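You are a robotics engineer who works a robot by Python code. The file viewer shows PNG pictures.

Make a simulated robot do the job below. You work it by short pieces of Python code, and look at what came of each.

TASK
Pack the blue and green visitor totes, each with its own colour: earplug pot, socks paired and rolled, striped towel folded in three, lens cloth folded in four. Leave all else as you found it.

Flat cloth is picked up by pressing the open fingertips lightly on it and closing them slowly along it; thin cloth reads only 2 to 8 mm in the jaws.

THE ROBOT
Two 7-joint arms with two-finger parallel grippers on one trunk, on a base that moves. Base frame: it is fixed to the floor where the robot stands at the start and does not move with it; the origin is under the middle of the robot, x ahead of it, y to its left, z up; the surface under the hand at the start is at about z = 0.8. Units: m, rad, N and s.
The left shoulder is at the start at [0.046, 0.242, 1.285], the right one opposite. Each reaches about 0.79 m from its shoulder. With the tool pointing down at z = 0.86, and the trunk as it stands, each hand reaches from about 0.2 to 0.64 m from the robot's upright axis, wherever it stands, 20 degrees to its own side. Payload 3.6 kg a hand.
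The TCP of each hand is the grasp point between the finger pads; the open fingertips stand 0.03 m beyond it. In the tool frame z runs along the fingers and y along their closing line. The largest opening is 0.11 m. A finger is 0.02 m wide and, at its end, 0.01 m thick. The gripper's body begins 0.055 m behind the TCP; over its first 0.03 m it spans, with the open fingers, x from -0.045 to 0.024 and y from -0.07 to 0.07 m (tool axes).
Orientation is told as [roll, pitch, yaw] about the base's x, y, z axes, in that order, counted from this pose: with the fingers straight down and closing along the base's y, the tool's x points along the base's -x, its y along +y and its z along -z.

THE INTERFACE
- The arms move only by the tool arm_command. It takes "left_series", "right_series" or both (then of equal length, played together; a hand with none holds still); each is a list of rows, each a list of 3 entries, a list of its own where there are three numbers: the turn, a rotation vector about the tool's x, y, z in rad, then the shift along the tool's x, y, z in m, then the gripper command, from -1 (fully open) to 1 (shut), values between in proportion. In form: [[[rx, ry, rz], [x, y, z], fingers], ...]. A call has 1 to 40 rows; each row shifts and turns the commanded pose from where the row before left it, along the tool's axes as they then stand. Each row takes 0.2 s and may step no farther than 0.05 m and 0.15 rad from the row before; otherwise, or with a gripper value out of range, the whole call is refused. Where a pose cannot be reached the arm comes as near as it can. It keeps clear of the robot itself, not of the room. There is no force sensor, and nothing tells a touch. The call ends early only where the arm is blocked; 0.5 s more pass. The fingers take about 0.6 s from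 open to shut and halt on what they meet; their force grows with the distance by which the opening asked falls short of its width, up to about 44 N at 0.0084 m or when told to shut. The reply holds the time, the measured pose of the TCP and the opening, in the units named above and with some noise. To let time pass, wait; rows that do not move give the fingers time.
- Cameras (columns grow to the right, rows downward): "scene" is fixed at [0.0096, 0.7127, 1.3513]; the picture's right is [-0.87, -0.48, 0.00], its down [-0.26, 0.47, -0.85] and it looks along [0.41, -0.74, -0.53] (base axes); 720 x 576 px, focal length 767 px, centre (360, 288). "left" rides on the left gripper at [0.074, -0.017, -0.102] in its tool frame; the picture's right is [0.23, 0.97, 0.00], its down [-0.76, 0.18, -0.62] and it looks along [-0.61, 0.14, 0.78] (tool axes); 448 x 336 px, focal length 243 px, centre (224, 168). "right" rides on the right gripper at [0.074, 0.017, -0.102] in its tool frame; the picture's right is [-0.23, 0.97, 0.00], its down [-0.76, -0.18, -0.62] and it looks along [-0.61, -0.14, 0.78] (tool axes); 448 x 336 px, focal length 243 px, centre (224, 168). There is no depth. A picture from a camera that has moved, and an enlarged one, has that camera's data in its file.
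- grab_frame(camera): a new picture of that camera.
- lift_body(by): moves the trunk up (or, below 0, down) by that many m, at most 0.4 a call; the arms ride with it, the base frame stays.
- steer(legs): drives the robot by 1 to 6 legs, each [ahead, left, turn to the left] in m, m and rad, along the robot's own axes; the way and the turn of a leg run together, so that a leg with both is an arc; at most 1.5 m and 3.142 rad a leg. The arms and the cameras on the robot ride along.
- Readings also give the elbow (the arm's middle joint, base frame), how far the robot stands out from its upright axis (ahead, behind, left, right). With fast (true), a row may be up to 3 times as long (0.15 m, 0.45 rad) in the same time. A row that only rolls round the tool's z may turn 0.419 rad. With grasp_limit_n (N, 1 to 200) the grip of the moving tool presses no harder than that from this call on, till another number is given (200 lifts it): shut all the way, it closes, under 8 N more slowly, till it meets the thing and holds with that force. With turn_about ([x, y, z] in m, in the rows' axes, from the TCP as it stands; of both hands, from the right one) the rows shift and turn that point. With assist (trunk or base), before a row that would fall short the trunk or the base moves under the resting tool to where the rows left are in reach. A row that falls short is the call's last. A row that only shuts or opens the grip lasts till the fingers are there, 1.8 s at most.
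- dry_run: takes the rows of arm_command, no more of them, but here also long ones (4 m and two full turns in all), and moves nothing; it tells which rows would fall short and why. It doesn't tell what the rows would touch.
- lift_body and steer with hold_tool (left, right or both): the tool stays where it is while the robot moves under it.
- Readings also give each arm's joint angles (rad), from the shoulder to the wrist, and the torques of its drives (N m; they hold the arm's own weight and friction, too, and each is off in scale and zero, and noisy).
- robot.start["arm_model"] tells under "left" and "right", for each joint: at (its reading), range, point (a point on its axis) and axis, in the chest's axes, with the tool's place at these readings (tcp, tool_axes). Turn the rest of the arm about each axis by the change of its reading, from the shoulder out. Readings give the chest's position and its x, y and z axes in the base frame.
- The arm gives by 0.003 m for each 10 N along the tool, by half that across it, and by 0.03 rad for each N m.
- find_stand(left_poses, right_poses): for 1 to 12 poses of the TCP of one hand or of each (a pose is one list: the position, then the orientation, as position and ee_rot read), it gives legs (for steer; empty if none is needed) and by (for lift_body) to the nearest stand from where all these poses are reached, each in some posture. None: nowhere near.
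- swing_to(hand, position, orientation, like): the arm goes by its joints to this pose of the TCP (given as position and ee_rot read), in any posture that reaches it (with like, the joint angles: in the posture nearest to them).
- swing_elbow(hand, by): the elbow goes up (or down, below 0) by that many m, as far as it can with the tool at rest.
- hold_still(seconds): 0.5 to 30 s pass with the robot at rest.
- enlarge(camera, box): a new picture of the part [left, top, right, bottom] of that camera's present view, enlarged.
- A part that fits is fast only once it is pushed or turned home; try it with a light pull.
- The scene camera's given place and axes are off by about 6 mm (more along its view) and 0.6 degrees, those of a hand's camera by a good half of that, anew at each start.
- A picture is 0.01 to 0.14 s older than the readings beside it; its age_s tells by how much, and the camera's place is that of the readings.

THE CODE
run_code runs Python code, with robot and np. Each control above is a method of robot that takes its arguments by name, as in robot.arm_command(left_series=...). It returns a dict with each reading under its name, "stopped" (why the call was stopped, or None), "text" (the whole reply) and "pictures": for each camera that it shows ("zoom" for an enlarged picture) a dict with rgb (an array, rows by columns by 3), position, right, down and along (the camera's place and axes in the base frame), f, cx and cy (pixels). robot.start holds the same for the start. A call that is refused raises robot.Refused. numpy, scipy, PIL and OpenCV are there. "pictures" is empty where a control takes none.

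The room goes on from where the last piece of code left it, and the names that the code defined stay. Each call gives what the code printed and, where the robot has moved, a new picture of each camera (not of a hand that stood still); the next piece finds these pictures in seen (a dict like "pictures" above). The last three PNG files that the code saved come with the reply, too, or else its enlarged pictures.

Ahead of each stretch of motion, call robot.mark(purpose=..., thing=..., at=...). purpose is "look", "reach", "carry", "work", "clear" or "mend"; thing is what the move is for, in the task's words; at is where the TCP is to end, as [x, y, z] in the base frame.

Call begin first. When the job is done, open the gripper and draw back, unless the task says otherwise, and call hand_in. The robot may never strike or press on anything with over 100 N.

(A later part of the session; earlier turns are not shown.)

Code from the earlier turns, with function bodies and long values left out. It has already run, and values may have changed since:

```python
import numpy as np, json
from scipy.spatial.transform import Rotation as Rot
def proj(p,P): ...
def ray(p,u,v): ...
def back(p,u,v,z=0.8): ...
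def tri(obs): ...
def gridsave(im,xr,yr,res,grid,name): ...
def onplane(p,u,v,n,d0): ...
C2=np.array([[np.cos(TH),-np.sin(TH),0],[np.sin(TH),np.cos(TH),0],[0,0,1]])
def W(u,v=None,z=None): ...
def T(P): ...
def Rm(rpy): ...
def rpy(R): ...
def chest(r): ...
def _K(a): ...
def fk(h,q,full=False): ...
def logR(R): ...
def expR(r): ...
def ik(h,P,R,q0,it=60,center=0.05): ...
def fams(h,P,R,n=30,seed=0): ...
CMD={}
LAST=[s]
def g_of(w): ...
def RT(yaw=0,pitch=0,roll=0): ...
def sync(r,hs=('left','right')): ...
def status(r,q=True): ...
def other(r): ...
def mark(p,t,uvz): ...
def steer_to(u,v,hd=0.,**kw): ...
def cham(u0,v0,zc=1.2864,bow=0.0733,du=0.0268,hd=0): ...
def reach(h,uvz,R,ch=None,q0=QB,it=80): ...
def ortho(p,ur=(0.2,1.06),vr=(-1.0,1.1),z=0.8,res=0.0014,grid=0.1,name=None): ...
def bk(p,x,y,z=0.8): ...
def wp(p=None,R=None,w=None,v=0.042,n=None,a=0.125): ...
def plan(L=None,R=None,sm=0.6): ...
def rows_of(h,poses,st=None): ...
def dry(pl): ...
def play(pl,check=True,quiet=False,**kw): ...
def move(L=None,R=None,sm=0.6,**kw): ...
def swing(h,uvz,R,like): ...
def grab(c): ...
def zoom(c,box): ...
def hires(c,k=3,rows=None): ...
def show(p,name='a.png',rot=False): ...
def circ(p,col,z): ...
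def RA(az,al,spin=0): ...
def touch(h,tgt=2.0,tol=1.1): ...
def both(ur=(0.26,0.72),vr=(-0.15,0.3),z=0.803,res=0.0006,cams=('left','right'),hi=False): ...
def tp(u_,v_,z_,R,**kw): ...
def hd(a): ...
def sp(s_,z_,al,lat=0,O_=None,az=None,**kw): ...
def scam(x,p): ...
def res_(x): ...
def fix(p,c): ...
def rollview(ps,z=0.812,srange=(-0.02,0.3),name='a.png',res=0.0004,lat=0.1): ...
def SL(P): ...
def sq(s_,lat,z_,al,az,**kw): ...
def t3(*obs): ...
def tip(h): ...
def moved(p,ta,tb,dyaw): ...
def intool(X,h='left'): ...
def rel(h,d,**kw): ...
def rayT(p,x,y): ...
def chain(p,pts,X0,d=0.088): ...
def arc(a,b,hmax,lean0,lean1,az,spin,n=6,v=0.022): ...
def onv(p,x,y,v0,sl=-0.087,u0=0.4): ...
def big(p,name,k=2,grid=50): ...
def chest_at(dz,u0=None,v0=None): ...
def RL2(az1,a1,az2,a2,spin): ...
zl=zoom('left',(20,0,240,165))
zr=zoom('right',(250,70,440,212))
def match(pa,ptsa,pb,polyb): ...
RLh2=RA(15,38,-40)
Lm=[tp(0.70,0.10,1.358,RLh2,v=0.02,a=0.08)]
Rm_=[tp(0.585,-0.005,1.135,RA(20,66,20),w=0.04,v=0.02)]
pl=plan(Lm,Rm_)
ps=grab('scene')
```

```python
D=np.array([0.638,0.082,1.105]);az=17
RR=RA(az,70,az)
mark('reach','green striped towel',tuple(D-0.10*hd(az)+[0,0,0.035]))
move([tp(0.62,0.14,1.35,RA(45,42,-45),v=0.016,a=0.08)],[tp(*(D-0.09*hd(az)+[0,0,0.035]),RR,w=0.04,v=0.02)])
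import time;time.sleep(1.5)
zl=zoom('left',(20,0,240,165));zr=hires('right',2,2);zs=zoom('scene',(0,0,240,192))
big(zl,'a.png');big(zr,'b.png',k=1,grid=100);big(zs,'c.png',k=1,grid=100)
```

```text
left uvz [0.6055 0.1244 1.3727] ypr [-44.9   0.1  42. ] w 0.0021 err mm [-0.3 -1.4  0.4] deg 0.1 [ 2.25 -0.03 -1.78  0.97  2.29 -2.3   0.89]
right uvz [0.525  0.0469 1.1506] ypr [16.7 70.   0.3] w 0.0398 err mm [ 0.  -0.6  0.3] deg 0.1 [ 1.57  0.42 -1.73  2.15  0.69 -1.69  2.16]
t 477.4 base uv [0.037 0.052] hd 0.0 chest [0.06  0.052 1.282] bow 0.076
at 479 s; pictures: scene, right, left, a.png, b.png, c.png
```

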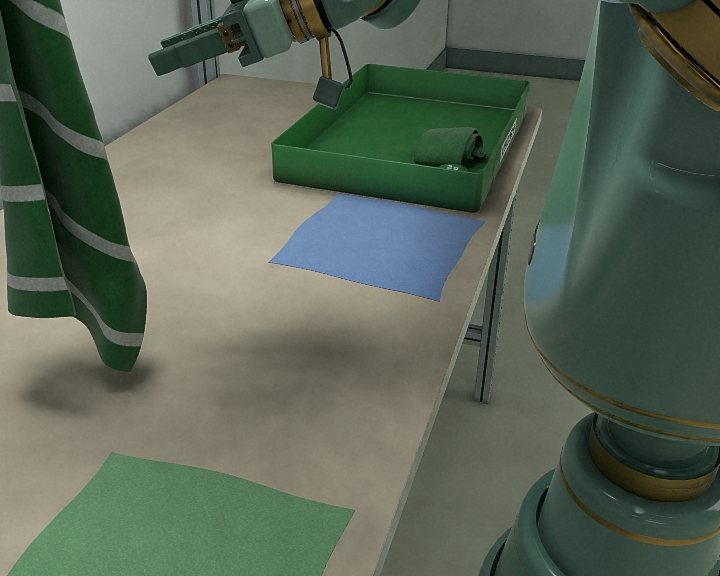

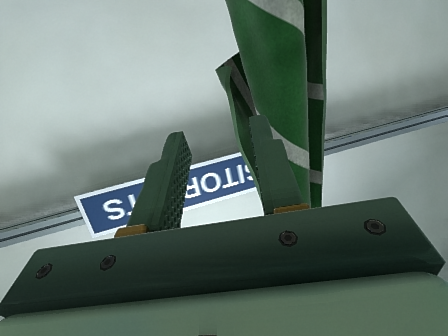

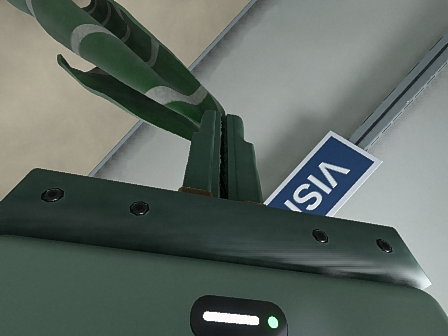

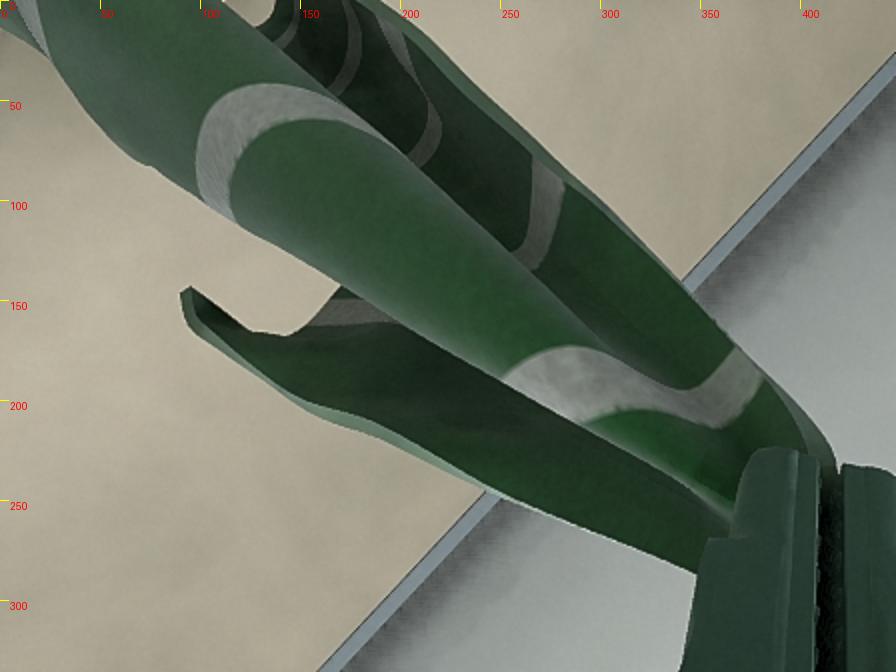

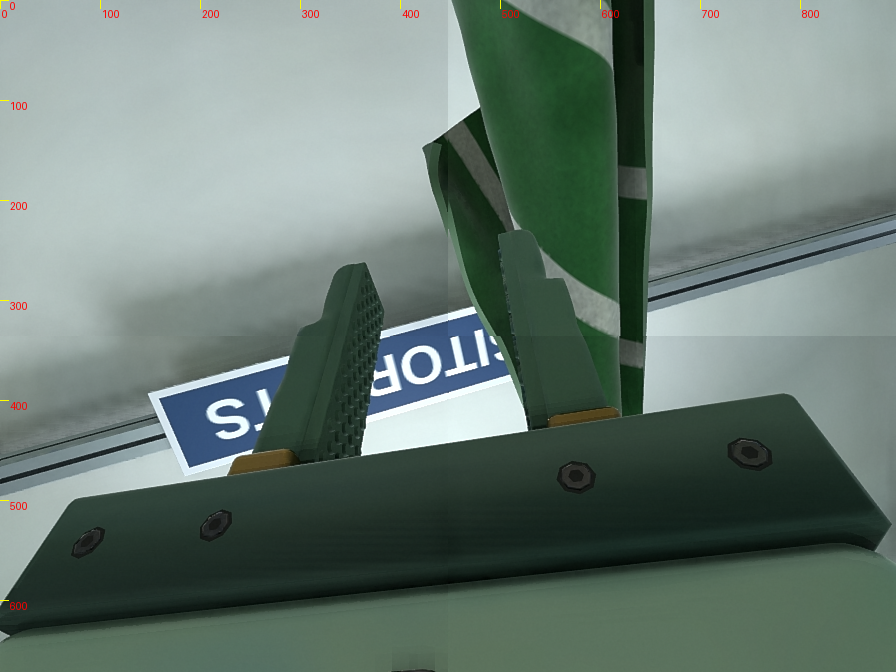

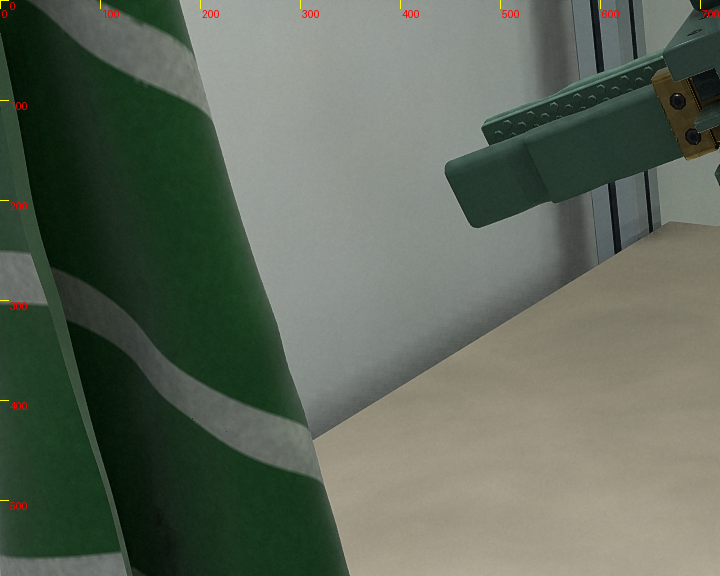

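```python
status(robot.hold_still(seconds=3))
zl=zoom('left',(20,0,240,165));zr=zoom('right',(150,30,330,165))
big(zl,'a.png');big(zr,'b.png')
```

```text
left uvz [0.6057 0.1242 1.3728] ypr [-45.    0.1  42. ] w 0.0021 err mm [-0.1 -1.6  0.5] deg 0.1 [ 2.25 -0.03 -1.78  0.97  2.29 -2.3   0.88]
right uvz [0.525  0.0467 1.1505] ypr [16.6 69.9  0.4] w 0.0398 err mm [ 0.1 -0.8  0.2] deg 0.2 [ 1.57  0.42 -1.73  2.15  0.69 -1.69  2.16]
t 484.6 base uv [0.037 0.052] hd 0.0 chest [0.06  0.052 1.282] bow 0.076
at 485 s; pictures: scene, a.png, b.png
```

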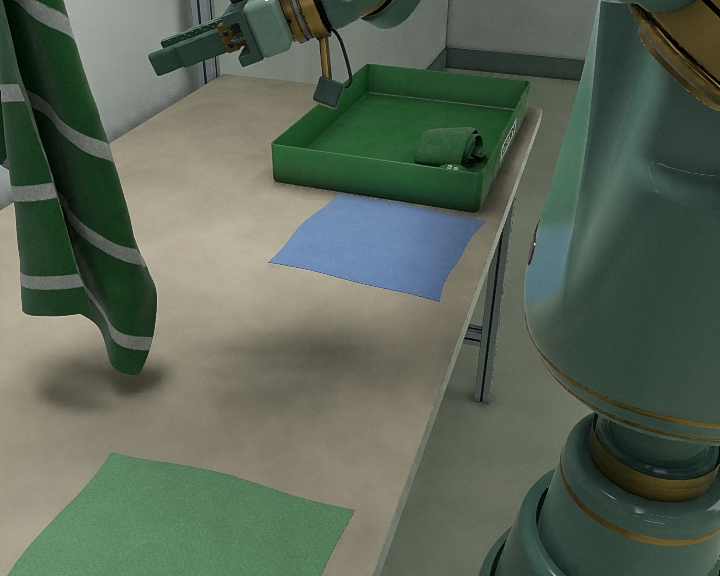

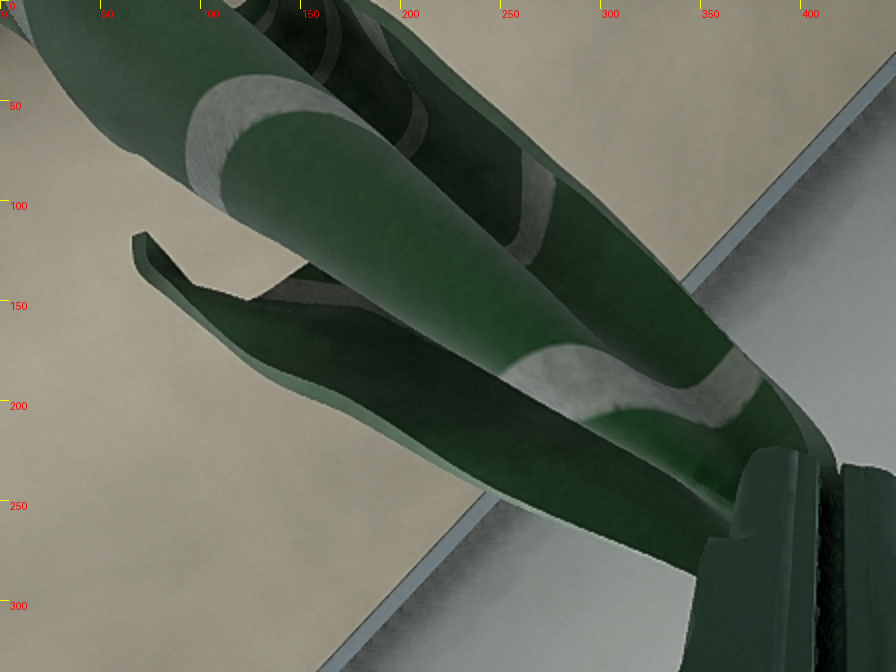

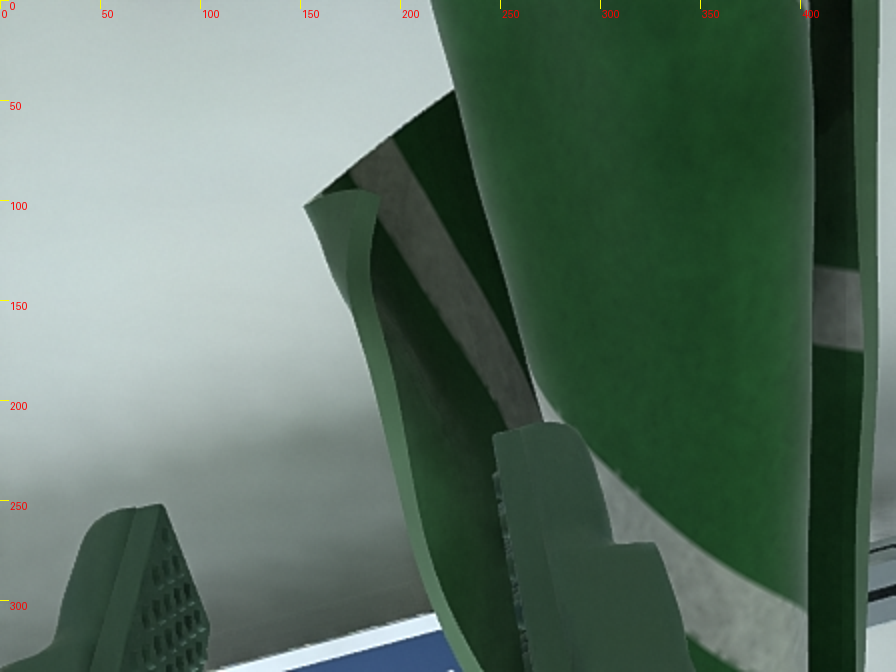

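```python
print('D',t3((zl,70,117),(zr,184,96)))
print('short edge');match(zl,[(72,138),(100,160),(135,187),(175,203),(215,228)],zr,[(184,96),(178,135),(187,175),(197,212),(207,265),(232,335)])
print('long edge');match(zl,[(85,132),(96,143),(112,148),(125,150)],zr,[(184,96),(165,97),(152,103),(176,87)])
print(T(zl['position']),T(zr['position']),tip('left'),tip('right'))
def sway(n=8):
    out=[]
    for i in range(n):
        p=grab('right');g=p['rgb'].astype(int);m=(g[60:75,190:240,1]<150)
        xs=np.where(m.any(0))[0];out.append(190+xs.min() if len(xs) else -1);time.sleep(0.12)
    return out
print(sway(12))
```

```text
D (array([0.6328, 0.0852, 1.0957]), [[0.1, -0.3], [-0.4, 0.2]])
short edge
(72, 138) [0.6282 0.0796 1.1253] [189. 183.] 0.0
(100, 160) [0.6352 0.0815 1.1469] [202. 238.] 0.1
(135, 187) [0.6395 0.0851 1.1799] [224. 313.] 0.0
(175, 203) [0.6712 0.0891 1.1631] [206. 261.] 0.2
(215, 228) [0.6797 0.0945 1.1926] [225. 316.] 0.0
long edge
(85, 132) [0.644  0.0832 1.0941] [172.  97.] 0.0
(96, 143) [0.6526 0.0818 1.0932] [163.  98.] 0.1
(112, 148) [0.6619 0.0852 1.0911] [166.  94.] 0.0
(125, 150) [0.6675 0.0894 1.0924] [174.  97.] 0.2
[0.497  0.1185 1.4393] [0.4043 0.0312 1.1132] [0.62 0.14 1.35] [0.5519 0.0557 1.14  ]
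[np.int64(213), np.int64(214), np.int64(214), np.int64(215), np.int64(216), np.int64(216), np.int64(216), np.int64(215), np.int64(214), np.int64(213), np.int64(211), np.int64(211)]
at 489 s; pictures: none, as the robot has not moved
```

```python
RD=RA(10,76,10)
mark('reach','green striped towel',(0.622,0.076,1.116))
move(R=[tp(0.60,0.071,1.121,RD,w=0.032,v=0.02),tp(0.651,0.081,1.109,RD,v=0.012)],sm=0.5)
zl=zoom('left',(0,0,240,180));zr=zoom('right',(150,50,330,185))
big(zl,'a.png');big(zr,'b.png')
```

```text
left uvz [0.6057 0.1243 1.3728] ypr [-45.    0.1  42. ] w 0.0021 err mm [-0.1 -1.5  0.5] deg 0.1 [ 2.24 -0.02 -1.78  0.98  2.29 -2.3   0.89]
right uvz [0.6225 0.0754 1.1167] ypr [10.1 75.9 -0.1] w 0.0317 err mm [ 0.2 -0.5  0.4] deg 0.1 [ 1.52  0.22 -1.79  1.66  0.46 -1.49  2.18]
t 491.1 base uv [0.037 0.052] hd 0.0 chest [0.06  0.052 1.283] bow 0.075
at 491 s; pictures: scene, right, a.png, b.png
```

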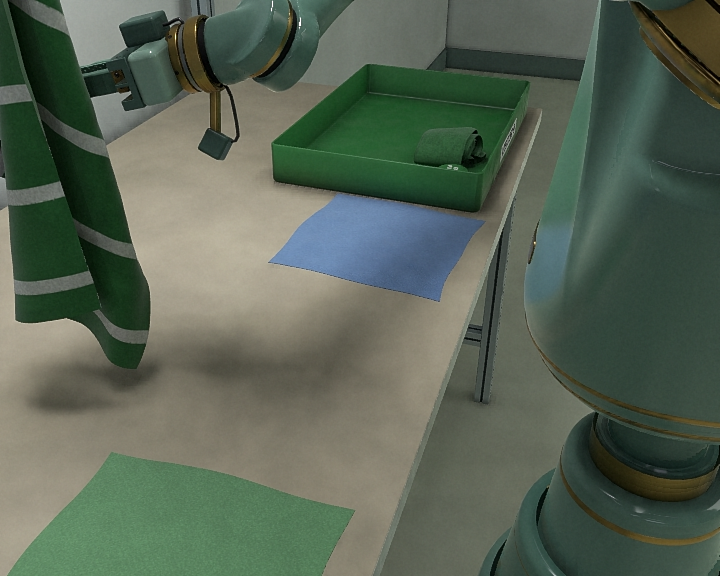

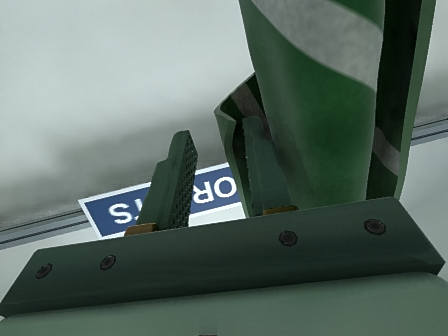

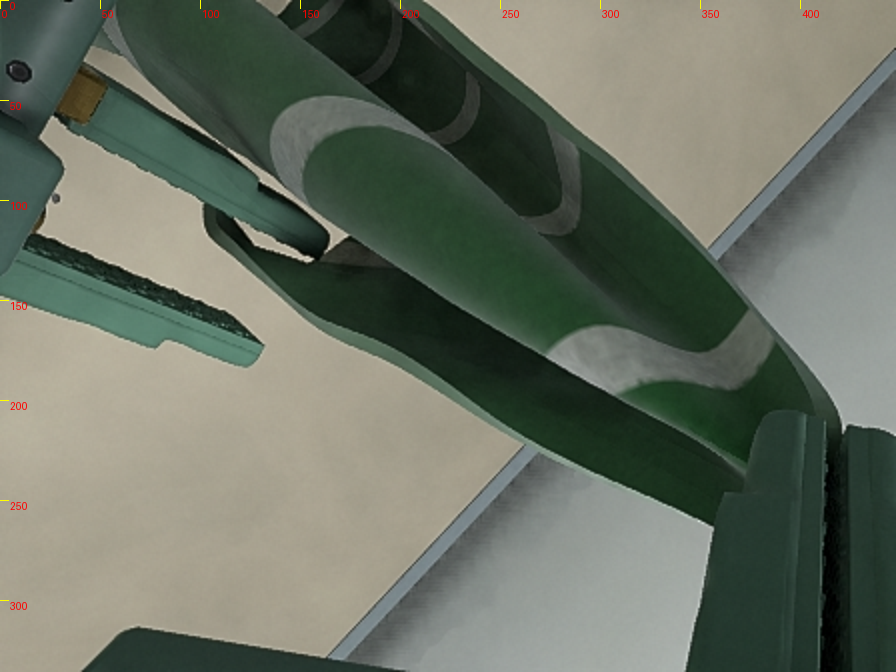

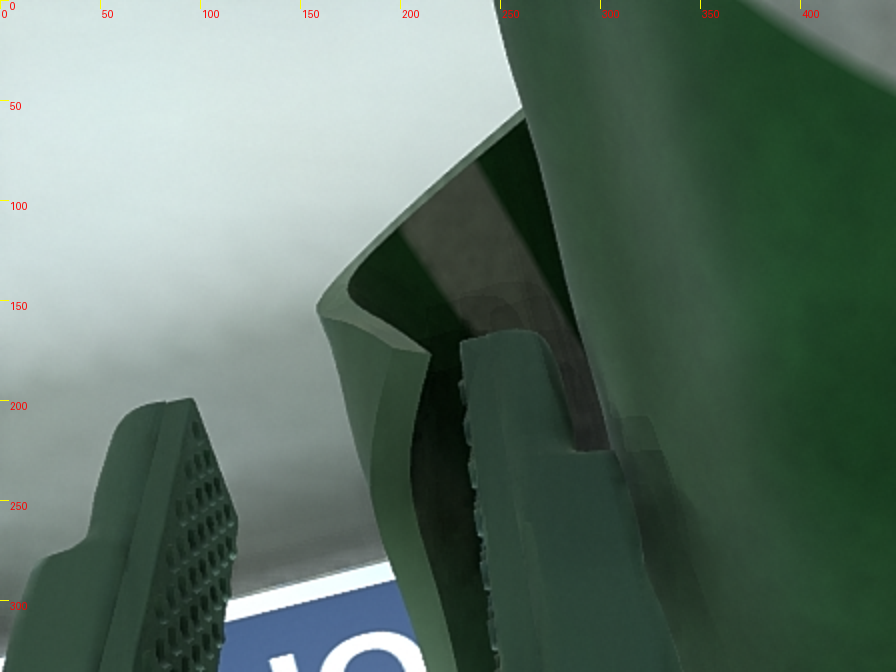

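```python
X,e=t3((zl,106,103),(zr,205,174));print(X,e,intool(X,'right'))
X,e=t3((zl,157,131),(zr,168,145));print(X,e,intool(X,'right'))
print(tip('right'))
```

```text
[0.6327 0.0887 1.0965] [[-0.3, 0.4], [1.3, -0.5]] [0.016 0.011 0.017]
[0.6667 0.0896 1.094 ] [[-5.1, 6.5], [20.5, -7.0]] [0.01  0.006 0.05 ]
[0.651 0.081 1.109]
at 491 s; pictures: none, as the robot has not moved
```

```python
move(R=[rel('right',[-0.002,0.006,0.004],w=0,n=4)],sm=0,grasp_limit_n=200)
zl=zoom('left',(0,0,240,180));zr=zoom('right',(150,50,330,185))
big(zl,'a.png');big(zr,'b.png')
```

```text
left uvz [0.6057 0.1243 1.3729] ypr [-45.    0.1  42. ] w 0.0021 err mm [-0.1 -1.5  0.6] deg 0.1 [ 2.24 -0.02 -1.78  0.98  2.29 -2.3   0.89]
right uvz [0.6255 0.0816 1.1172] ypr [10.  75.8  0.1] w 0.0029 err mm [-0.1 -1.  -0. ] deg 0.2 [ 1.53  0.2  -1.8   1.64  0.48 -1.48  2.18]
t 494.8 base uv [0.037 0.052] hd 0.0 chest [0.06  0.052 1.283] bow 0.075
at 495 s; pictures: scene, right, a.png, b.png
```

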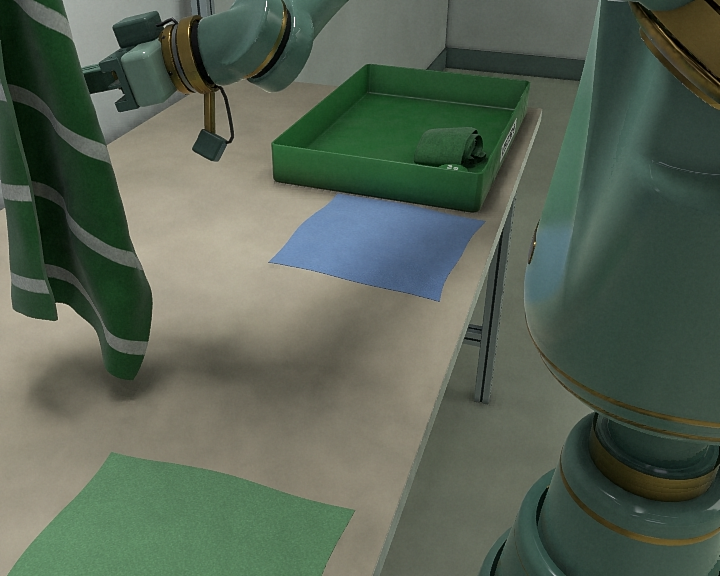

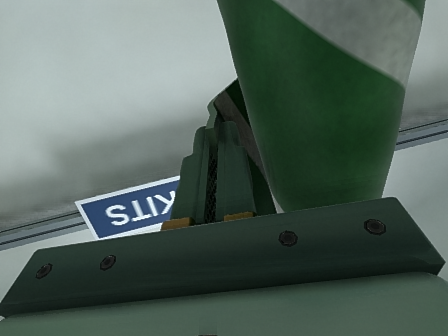

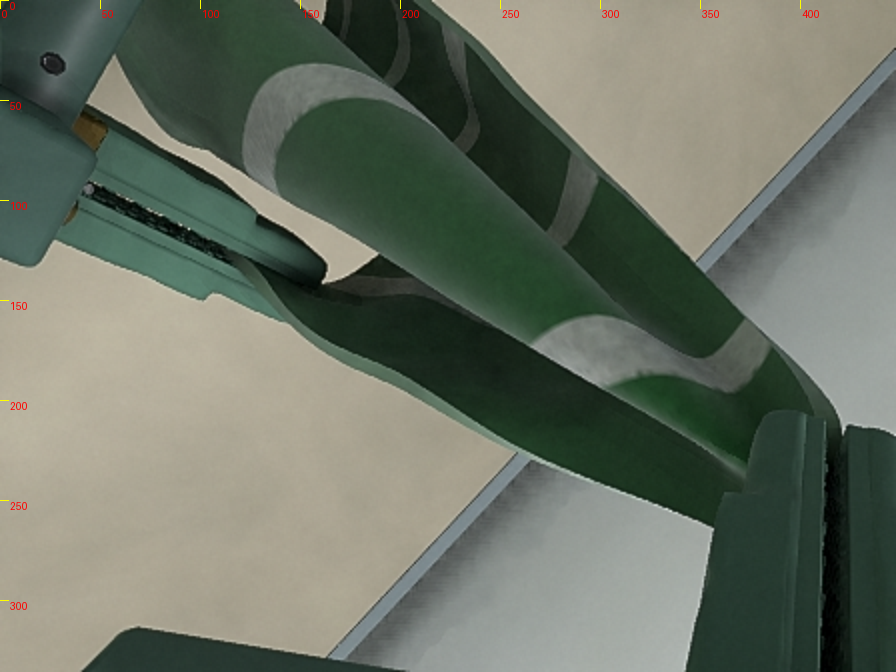

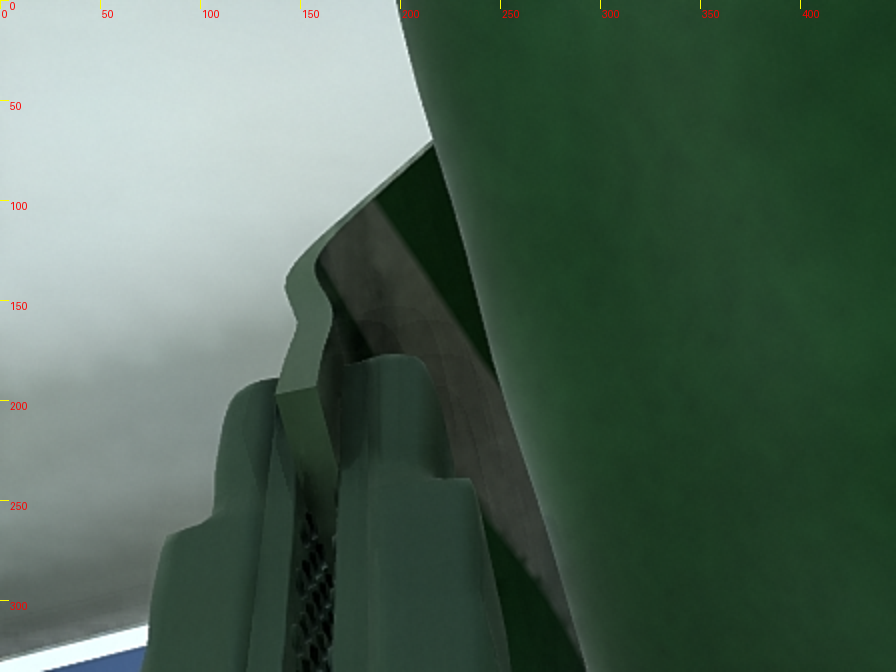

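```python
def sl(Ra,Rb,f): return Ra@expR(f*logR(Ra.T@Rb))
vc=0.042
RLe=RA(0,48,-90);RRe=RA(0,48,90);RL_=CMD['left'][1];RR_=CMD['right'][1]
L1=[tp(0.64,0.16,1.345,sl(RL_,RLe,0.33),v=0.02),tp(0.69,0.165,1.32,sl(RL_,RLe,0.67),v=0.02),tp(0.76,vc+0.119,1.275,RLe,v=0.02)]
R1=[tp(0.665,0.0,1.175,sl(RR_,RRe,0.33),v=0.02),tp(0.70,-0.055,1.24,sl(RR_,RRe,0.67),v=0.02),tp(0.76,vc-0.119,1.268,RRe,v=0.02)]
pl=plan(L1,R1);print(dry(pl))
print([round(float(np.linalg.norm(a[0]+0.03*a[1][:,2]-b[0]-0.03*b[1][:,2])),3) for a,b in zip(pl['left'],pl['right'])])
mark('work','green striped towel',(0.738,vc-0.119,1.288))
play(pl)
```

```text
every row is in reach
[0.245, 0.239, 0.234, 0.232, 0.231, 0.233, 0.232, 0.229, 0.228, 0.229, 0.233, 0.233, 0.233, 0.234, 0.237, 0.238]
left uvz [0.7374 0.1602 1.2953] ypr [-89.8  -0.   48.1] w 0.0021 err mm [-0.3 -0.8  0.2] deg 0.2 [ 1.85  0.25 -1.44  1.03  1.47 -1.47 -0.31]
right uvz [ 0.7375 -0.0773  1.2888] ypr [ 90.1   0.2 -47.9] w 0.0029 err mm [-0.2 -0.3  0.7] deg 0.2 [ 2.13  0.25 -2.04  1.06  1.8  -1.08 -0.36]
t 501.8 base uv [0.037 0.052] hd 0.0 chest [0.06  0.052 1.283] bow 0.076
at 502 s; pictures: scene, right, left
```

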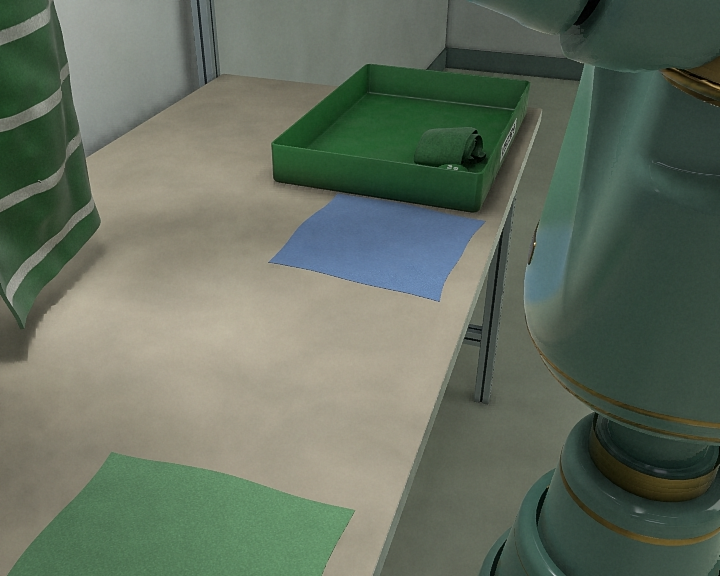

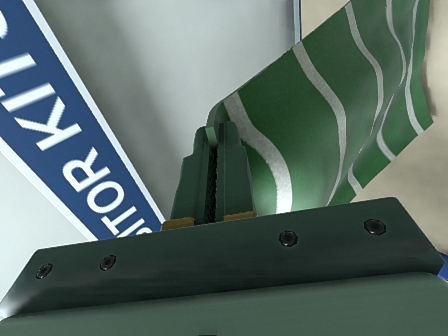

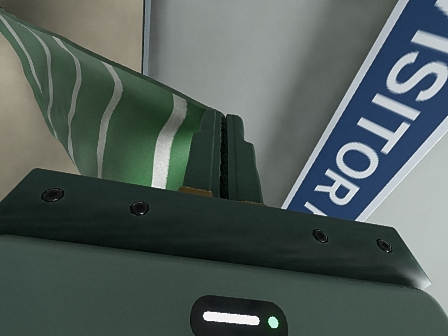

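```python
L2=[tp(0.745,vc+0.120,1.215,RA(0,46,-90),v=0.025),tp(0.44,vc+0.122,0.995,RA(0,20,-90),v=0.028),tp(0.32,vc+0.122,0.98,RA(0,0,-90),v=0.024)]
R2=[tp(0.745,vc-0.120,1.205,RA(0,46,90),v=0.025),tp(0.44,vc-0.122,0.985,RA(0,20,90),v=0.028),tp(0.32,vc-0.122,0.97,RA(0,0,90),v=0.024)]
mark('work','green striped towel',(0.32,vc+0.122,1.01))
move(L2,R2)
both((0.3,0.8),(-0.2,0.3),z=0.803,res=0.0006,cams=('scene','left','right'),hi=True)
```

```text
left uvz [0.3202 0.1621 1.0104] ypr [-89.9  -0.    0.1] w 0.0021 err mm [ 0.2 -1.9  0.4] deg 0.2 [ 1.58  0.59 -1.84  2.35  1.83 -1.68  0.73]
right uvz [ 0.3194 -0.0808  1.0001] ypr [90.  -0.3 -0.1] w 0.0029 err mm [-0.6 -0.8  0.1] deg 0.3 [ 1.95  0.49 -2.26  2.37  1.69 -1.18  0.6 ]
t 507.5 base uv [0.037 0.052] hd 0.0 chest [0.059 0.052 1.283] bow 0.075
at 508 s; pictures: scene, right, left, a.png, b.png, c.png
```

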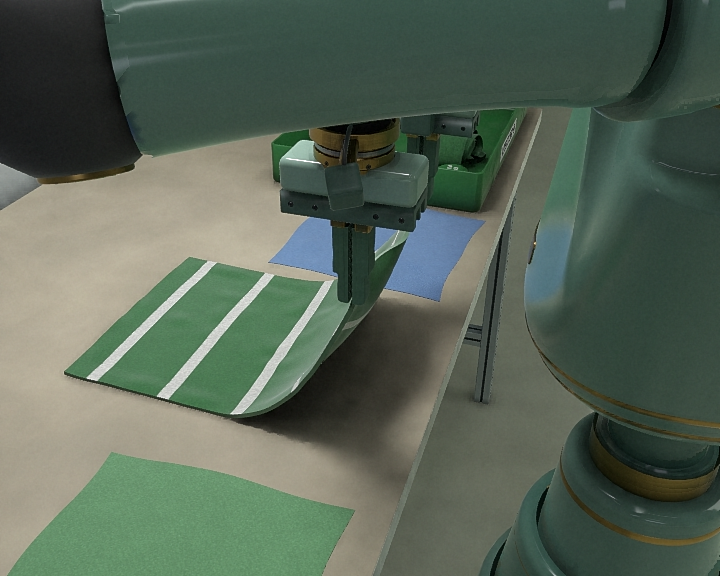

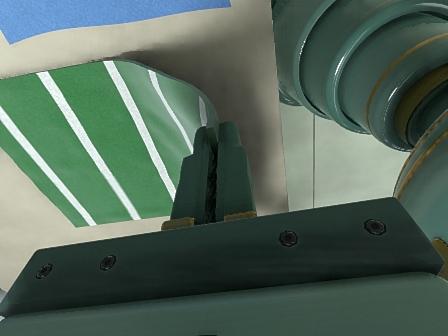

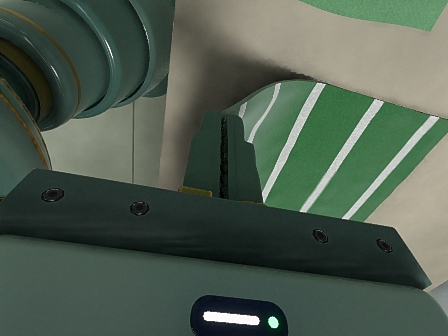

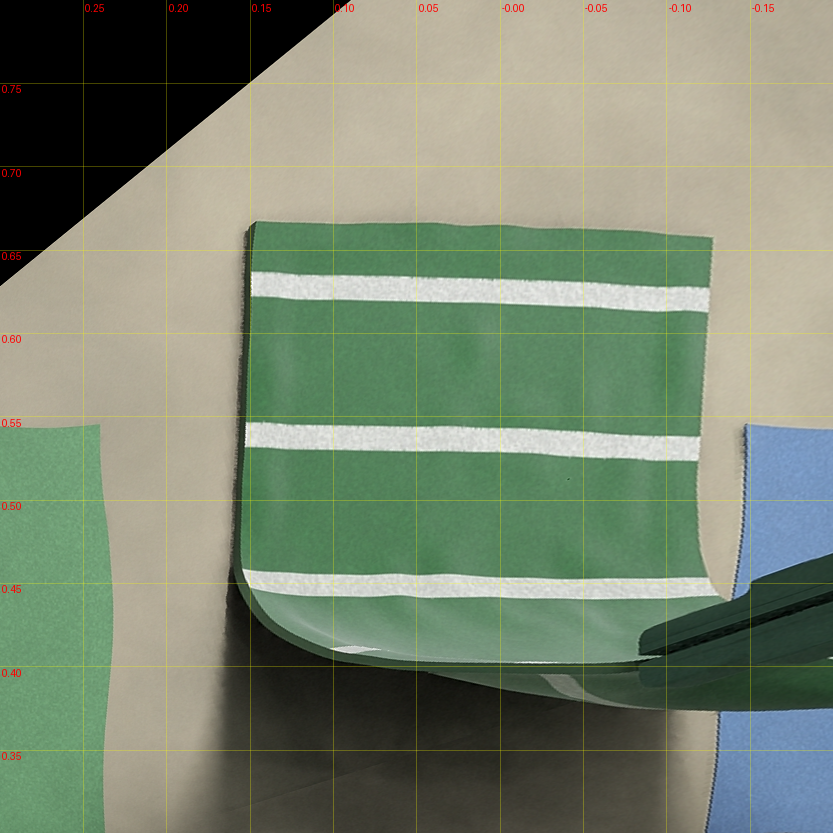

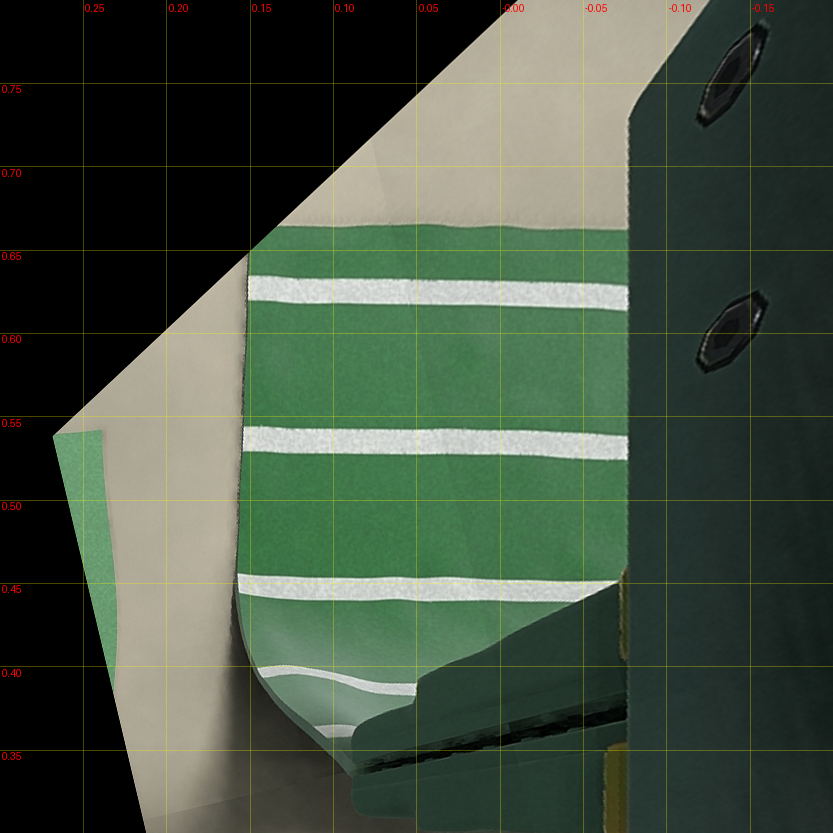

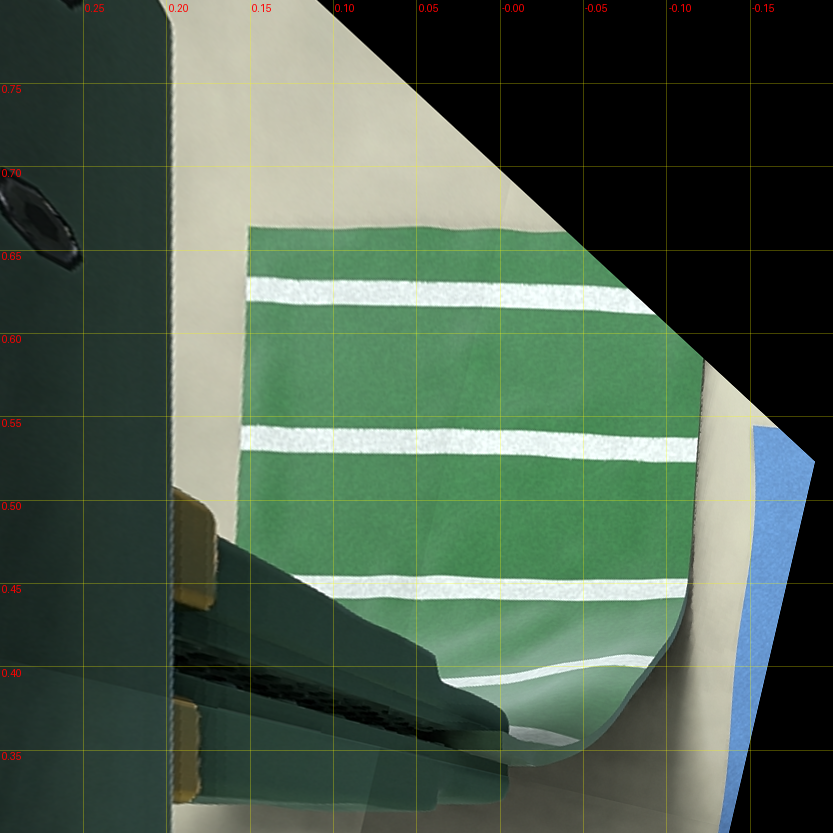

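```python
def chest_at(dz,u0=None,v0=None):
    b=LAST[0]['robot x, y, heading'];uv=T([b[0],b[1],0])
    u0=uv[0] if u0 is None else u0;v0=uv[1] if v0 is None else v0
    bow=np.interp(-dz,[0,0.07,0.18],[0.075,0.125,0.233]);du=np.interp(-dz,[0,0.07,0.18],[0.025,0.043,0.082])
    return W(u0+du,v0,1.283+dz),C2@Rot.from_euler('y',bow).as_matrix()
for dz in(-0.06,-0.09,-0.12,-0.15):
    for h,a,q0 in[('left',tp(0.487,0.148,0.825,RA(178,36,-92)),[1.18,0,-1.77,.7,2.4,-2,-.4]),('right',tp(0.467,-0.098,0.825,RA(178,36,88)),[1.,.4,-1.4,1.1,2.2,-2.1,-.3]),
                  ('left',tp(0.652,0.133,0.80,RA(178,5,-92)),[1.3,0,-1.44,.7,1.8,-1.7,-.5]),('right',tp(0.643,-0.11,0.80,RA(178,5,88)),[1.2,.3,-1.3,1,1.7,-1.8,-.2])]:
        q,e,m=reach(h,a['p'],a['R'],ch=chest_at(dz),q0=np.array(q0));print(dz,h,q.round(2),round(e,4),round(m,2))
```

```text
-0.06 left [ 1.22  0.07 -1.38  0.71  2.37 -2.33 -0.1 ] 0.0 0.47
-0.06 right [ 1.24  0.33 -1.49  1.02  2.44 -2.2  -0.05] 0.0 0.43
-0.06 left [ 1.1  -0.04 -0.71  0.68  1.14 -1.92 -0.52] 0.0675 0.36
-0.06 right [ 1.29 -0.05 -0.97  0.19  1.41 -1.64 -0.83] 0.0035 0.16
-0.09 left [ 1.33  0.17 -1.51  0.92  2.52 -2.29  0.  ] 0.0 0.34
-0.09 right [ 1.35  0.4  -1.56  1.17  2.53 -2.17  0.02] 0.0 0.34
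-0.09 left [ 1.39 -0.23 -0.94  0.09  1.36 -1.66 -0.79] 0.012 0.05
-0.09 right [ 1.28  0.15 -1.11  0.65  1.63 -1.85 -0.52] 0.0 0.55
-0.12 left [ 1.45  0.24 -1.58  1.08  2.62 -2.25  0.07] 0.0 0.24
-0.12 right [ 1.46  0.45 -1.62  1.31  2.6  -2.15  0.07] 0.0 0.26
-0.12 left [ 1.39 -0.04 -1.15  0.53  1.66 -1.88 -0.48] 0.0 0.36
-0.12 right [ 1.35  0.25 -1.22  0.87  1.8  -1.92 -0.35] 0.0 0.65
-0.15 left [ 1.56  0.29 -1.64  1.21  2.7  -2.22  0.13] 0.0 0.16
-0.15 right [ 1.57  0.5  -1.67  1.42  2.67 -2.13  0.13] 0.0 0.19
-0.15 left [ 1.46  0.07 -1.25  0.77  1.84 -1.97 -0.3 ] 0.0 0.47
-0.15 right [ 1.45  0.33 -1.32  1.02  1.93 -1.95 -0.24] 0.0 0.73
at 508 s; pictures: none, as the robot has not moved
```

```python
mark('work','green striped towel',(0.505,0.147,0.849))
other(robot.lift_body(by=-0.055))
print(T(LAST[0]['right_elbow']),T(LAST[0]['left_elbow']),tip('left'),tip('right'))
Lf=[tp(0.345,0.159,0.915,RA(178,8,-91),v=0.02),tp(0.405,0.155,0.893,RA(178,21,-92),v=0.02),tp(0.462,0.150,0.853,RA(178,33,-92),v=0.02),tp(0.487,0.148,0.825,RA(178,35,-92),v=0.015)]
Rf=[tp(0.340,-0.085,0.905,RA(178,8,89),v=0.02),tp(0.393,-0.090,0.885,RA(178,21,88),v=0.02),tp(0.445,-0.095,0.850,RA(178,33,88),v=0.02),tp(0.467,-0.098,0.825,RA(178,35,88),v=0.015)]
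move(Lf,Rf)
both((0.25,0.7),(-0.2,0.25),z=0.806,res=0.0006,cams=('scene','left','right'),hi=True)
```

```text
left uvz [0.3202 0.1617 0.9558] ypr [-90.    0.1   0. ] w 0.0021 err mm [0. 0. 0.] deg 0.0 [ 1.79  0.53 -2.02  2.39  1.77 -1.47  0.73]
right uvz [ 0.3199 -0.0811  0.9455] ypr [90.  -0.3 -0.1] w 0.0029 err mm [0. 0. 0.] deg 0.0 [ 2.01  0.47 -2.29  2.41  1.65 -1.15  0.65]
t 508.8 base uv [0.037 0.052] hd 0.0 chest [0.072 0.052 1.229] bow 0.112
[ 0.3698 -0.3112  1.3021] [0.3754 0.4276 1.2459] [0.3202 0.1617 0.9258] [ 0.3199 -0.0812  0.9155]
left uvz [0.5043 0.1472 0.8486] ypr [-92.    0.3 -34.9] w 0.0021 err mm [ 0.1 -0.2 -1. ] deg 0.3 [ 1.35  0.07 -1.76  0.7   2.56 -2.07 -0.29]
right uvz [ 0.4844 -0.0974  0.8492] ypr [88.1  0.2 34.9] w 0.0029 err mm [ 0.2  1.2 -0.4] deg 0.3 [ 1.45  0.28 -1.96  1.    2.62 -1.85 -0.32]
t 511.9 base uv [0.037 0.052] hd 0.0 chest [0.073 0.052 1.228] bow 0.114
at 512 s; pictures: scene, right, left, a.png, b.png, c.png
```

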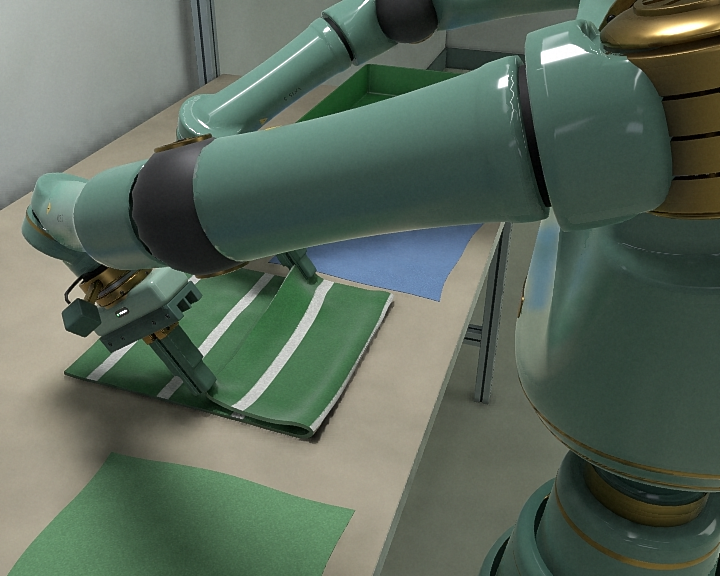

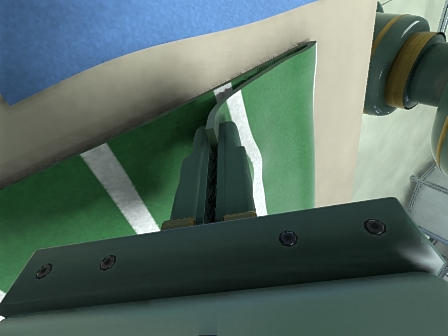

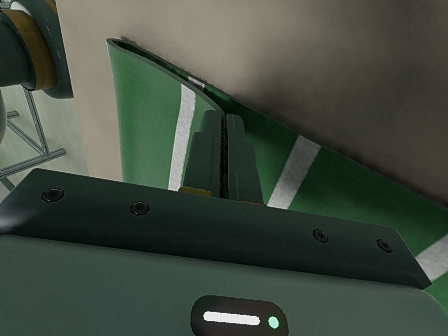

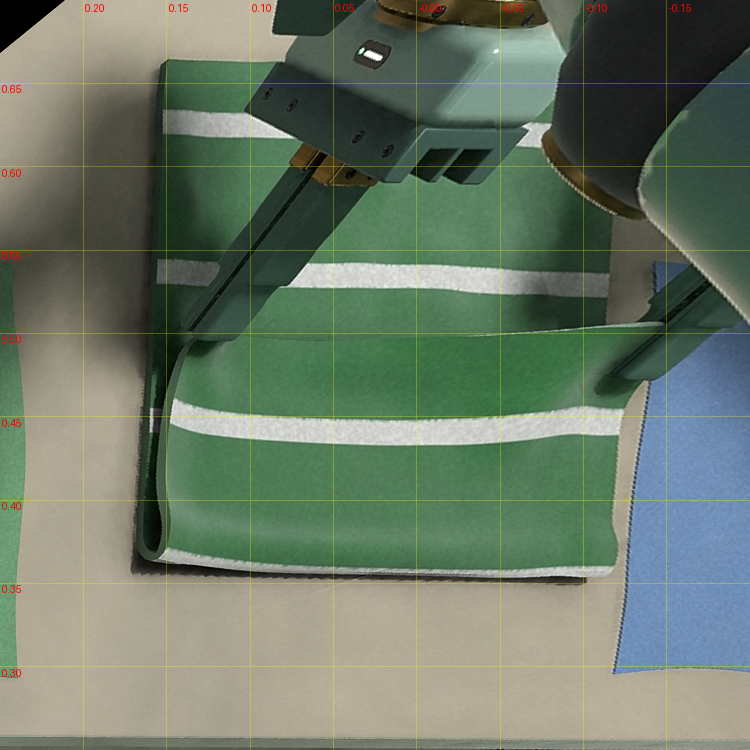

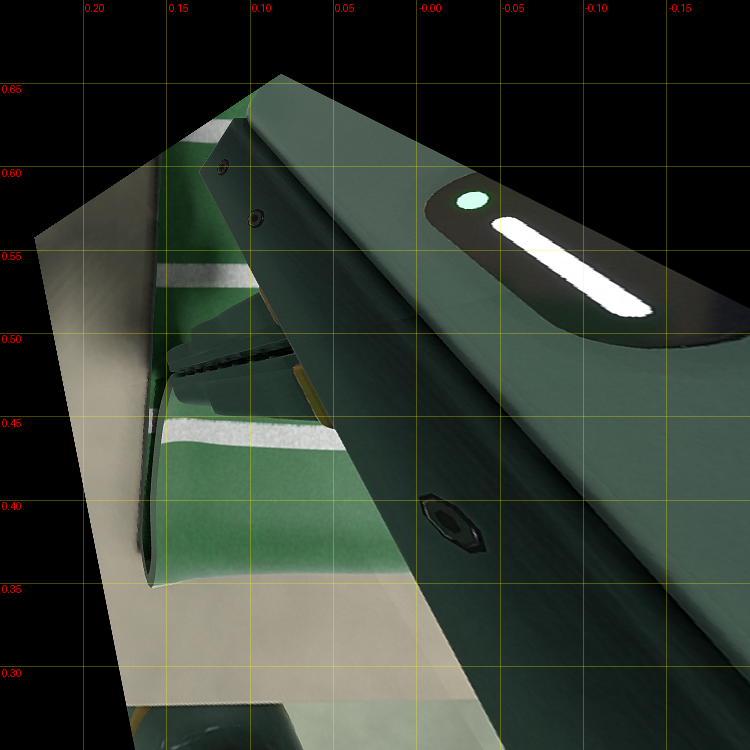

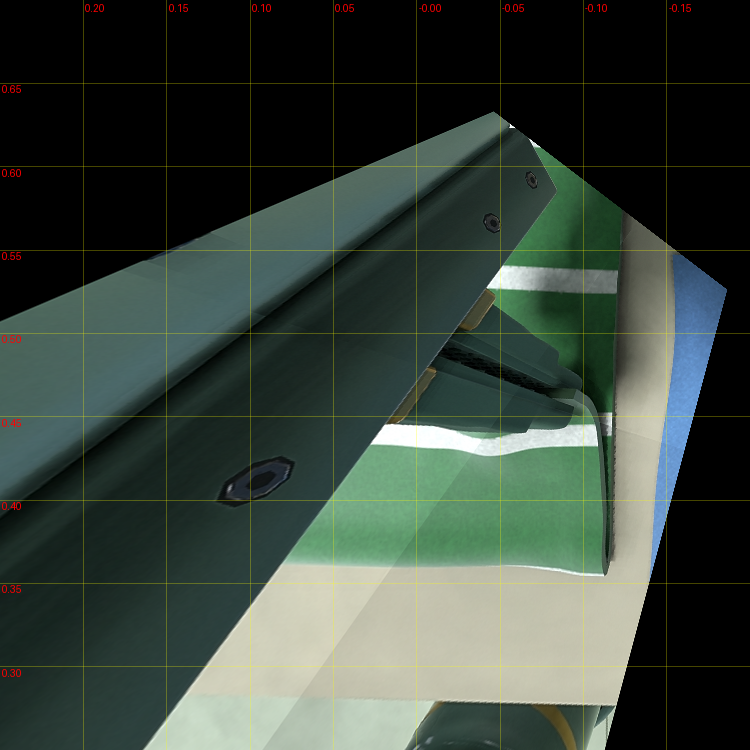

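```python
Lr=[tp(0.492,0.148,0.824,RA(178,34,-92),v=0.01),tp(0.502,0.147,0.825,RA(178,28,-92),w=0.024,n=3),tp(0.535,0.145,0.84,RA(178,18,-92),w=0.03,v=0.02),tp(0.59,0.138,0.905,RA(178,3,-92),w=0.036,v=0.03)]
Rr=[tp(0.469,-0.098,0.824,RA(178,34,88),v=0.01),tp(0.479,-0.099,0.825,RA(178,28,88),w=0.024,n=3),tp(0.515,-0.101,0.84,RA(178,18,88),w=0.03,v=0.02),tp(0.585,-0.107,0.905,RA(178,3,88),w=0.036,v=0.03)]
AZT=-2.;eu=hd(AZT);ev=np.array([-eu[1],eu[0],0])
gl=np.array([0.665,0.150,0])-0.016*ev-0.0135*eu; gr=np.array([0.657,-0.127,0])+0.016*ev-0.0135*eu
RLg=RA(180+AZT,5,-90+AZT);RRg=RA(180+AZT,5,90+AZT)
mark('clear','green striped towel',(0.59,0.138,0.935))
move(Lr,Rr,sm=0.4)
ortho(hires('scene',2,2),(0.25,0.7),(-0.2,0.25),z=0.806,res=0.0006,grid=0.05,name='c.png')
mark('reach','green striped towel',(gl[0],gl[1],0.852))
other(robot.lift_body(by=-0.07))
move([tp(gl[0],gl[1],0.822,RLg,v=0.03)],[tp(gr[0],gr[1],0.822,RRg,v=0.03)])
ortho(hires('left',2,2),(0.44,0.72),(0.04,0.24),z=0.804,res=0.0004,grid=0.02,name='a.png')
ortho(hires('right',2,2),(0.44,0.72),(-0.22,-0.02),z=0.804,res=0.0004,grid=0.02,name='b.png');
```

```text
left uvz [0.5917 0.1386 0.934 ] ypr [-91.7  -0.2  -3.2] w 0.0359 err mm [ 0.2  0.7 -1. ] deg 0.4 [ 1.56  0.24 -1.71  1.11  2.09 -1.68 -0.21]
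right uvz [ 0.5876 -0.1072  0.9341] ypr [87.8  0.5  3.2] w 0.0359 err mm [ 1.  -0.1 -0.9] deg 0.6 [ 1.65  0.41 -1.87  1.24  2.15 -1.54 -0.27]
t 514.4 base uv [0.037 0.052] hd 0.0 chest [0.074 0.052 1.228] bow 0.114
left uvz [0.591  0.1382 0.8656] ypr [-91.7  -0.1  -2.9] w 0.0359 err mm [0. 0. 0.] deg 0.0 [ 1.48  0.3  -1.46  1.26  1.96 -1.88 -0.04]
right uvz [ 0.5865 -0.1071  0.8656] ypr [87.8  0.1  2.7] w 0.0359 err mm [0. 0. 0.] deg 0.0 [ 1.52  0.49 -1.53  1.39  1.99 -1.8  -0.08]
t 515.8 base uv [0.037 0.052] hd 0.0 chest [0.095 0.052 1.158] bow 0.175
left uvz [0.6536 0.1343 0.8507] ypr [-91.9   0.4  -5. ] w 0.0359 err mm [-0.  -0.1 -1.2] deg 0.4 [ 1.49  0.03 -1.39  0.64  1.92 -1.86 -0.41]
right uvz [ 0.6469 -0.1101  0.8498] ypr [88.4  0.2  5.3] w 0.0359 err mm [ 0.2  0.5 -2.1] deg 0.5 [ 1.5   0.28 -1.48  0.88  2.   -1.83 -0.37]
t 517.1 base uv [0.037 0.052] hd 0.0 chest [0.095 0.052 1.158] bow 0.175
at 517 s; pictures: scene, right, left, c.png, a.png, b.png
```

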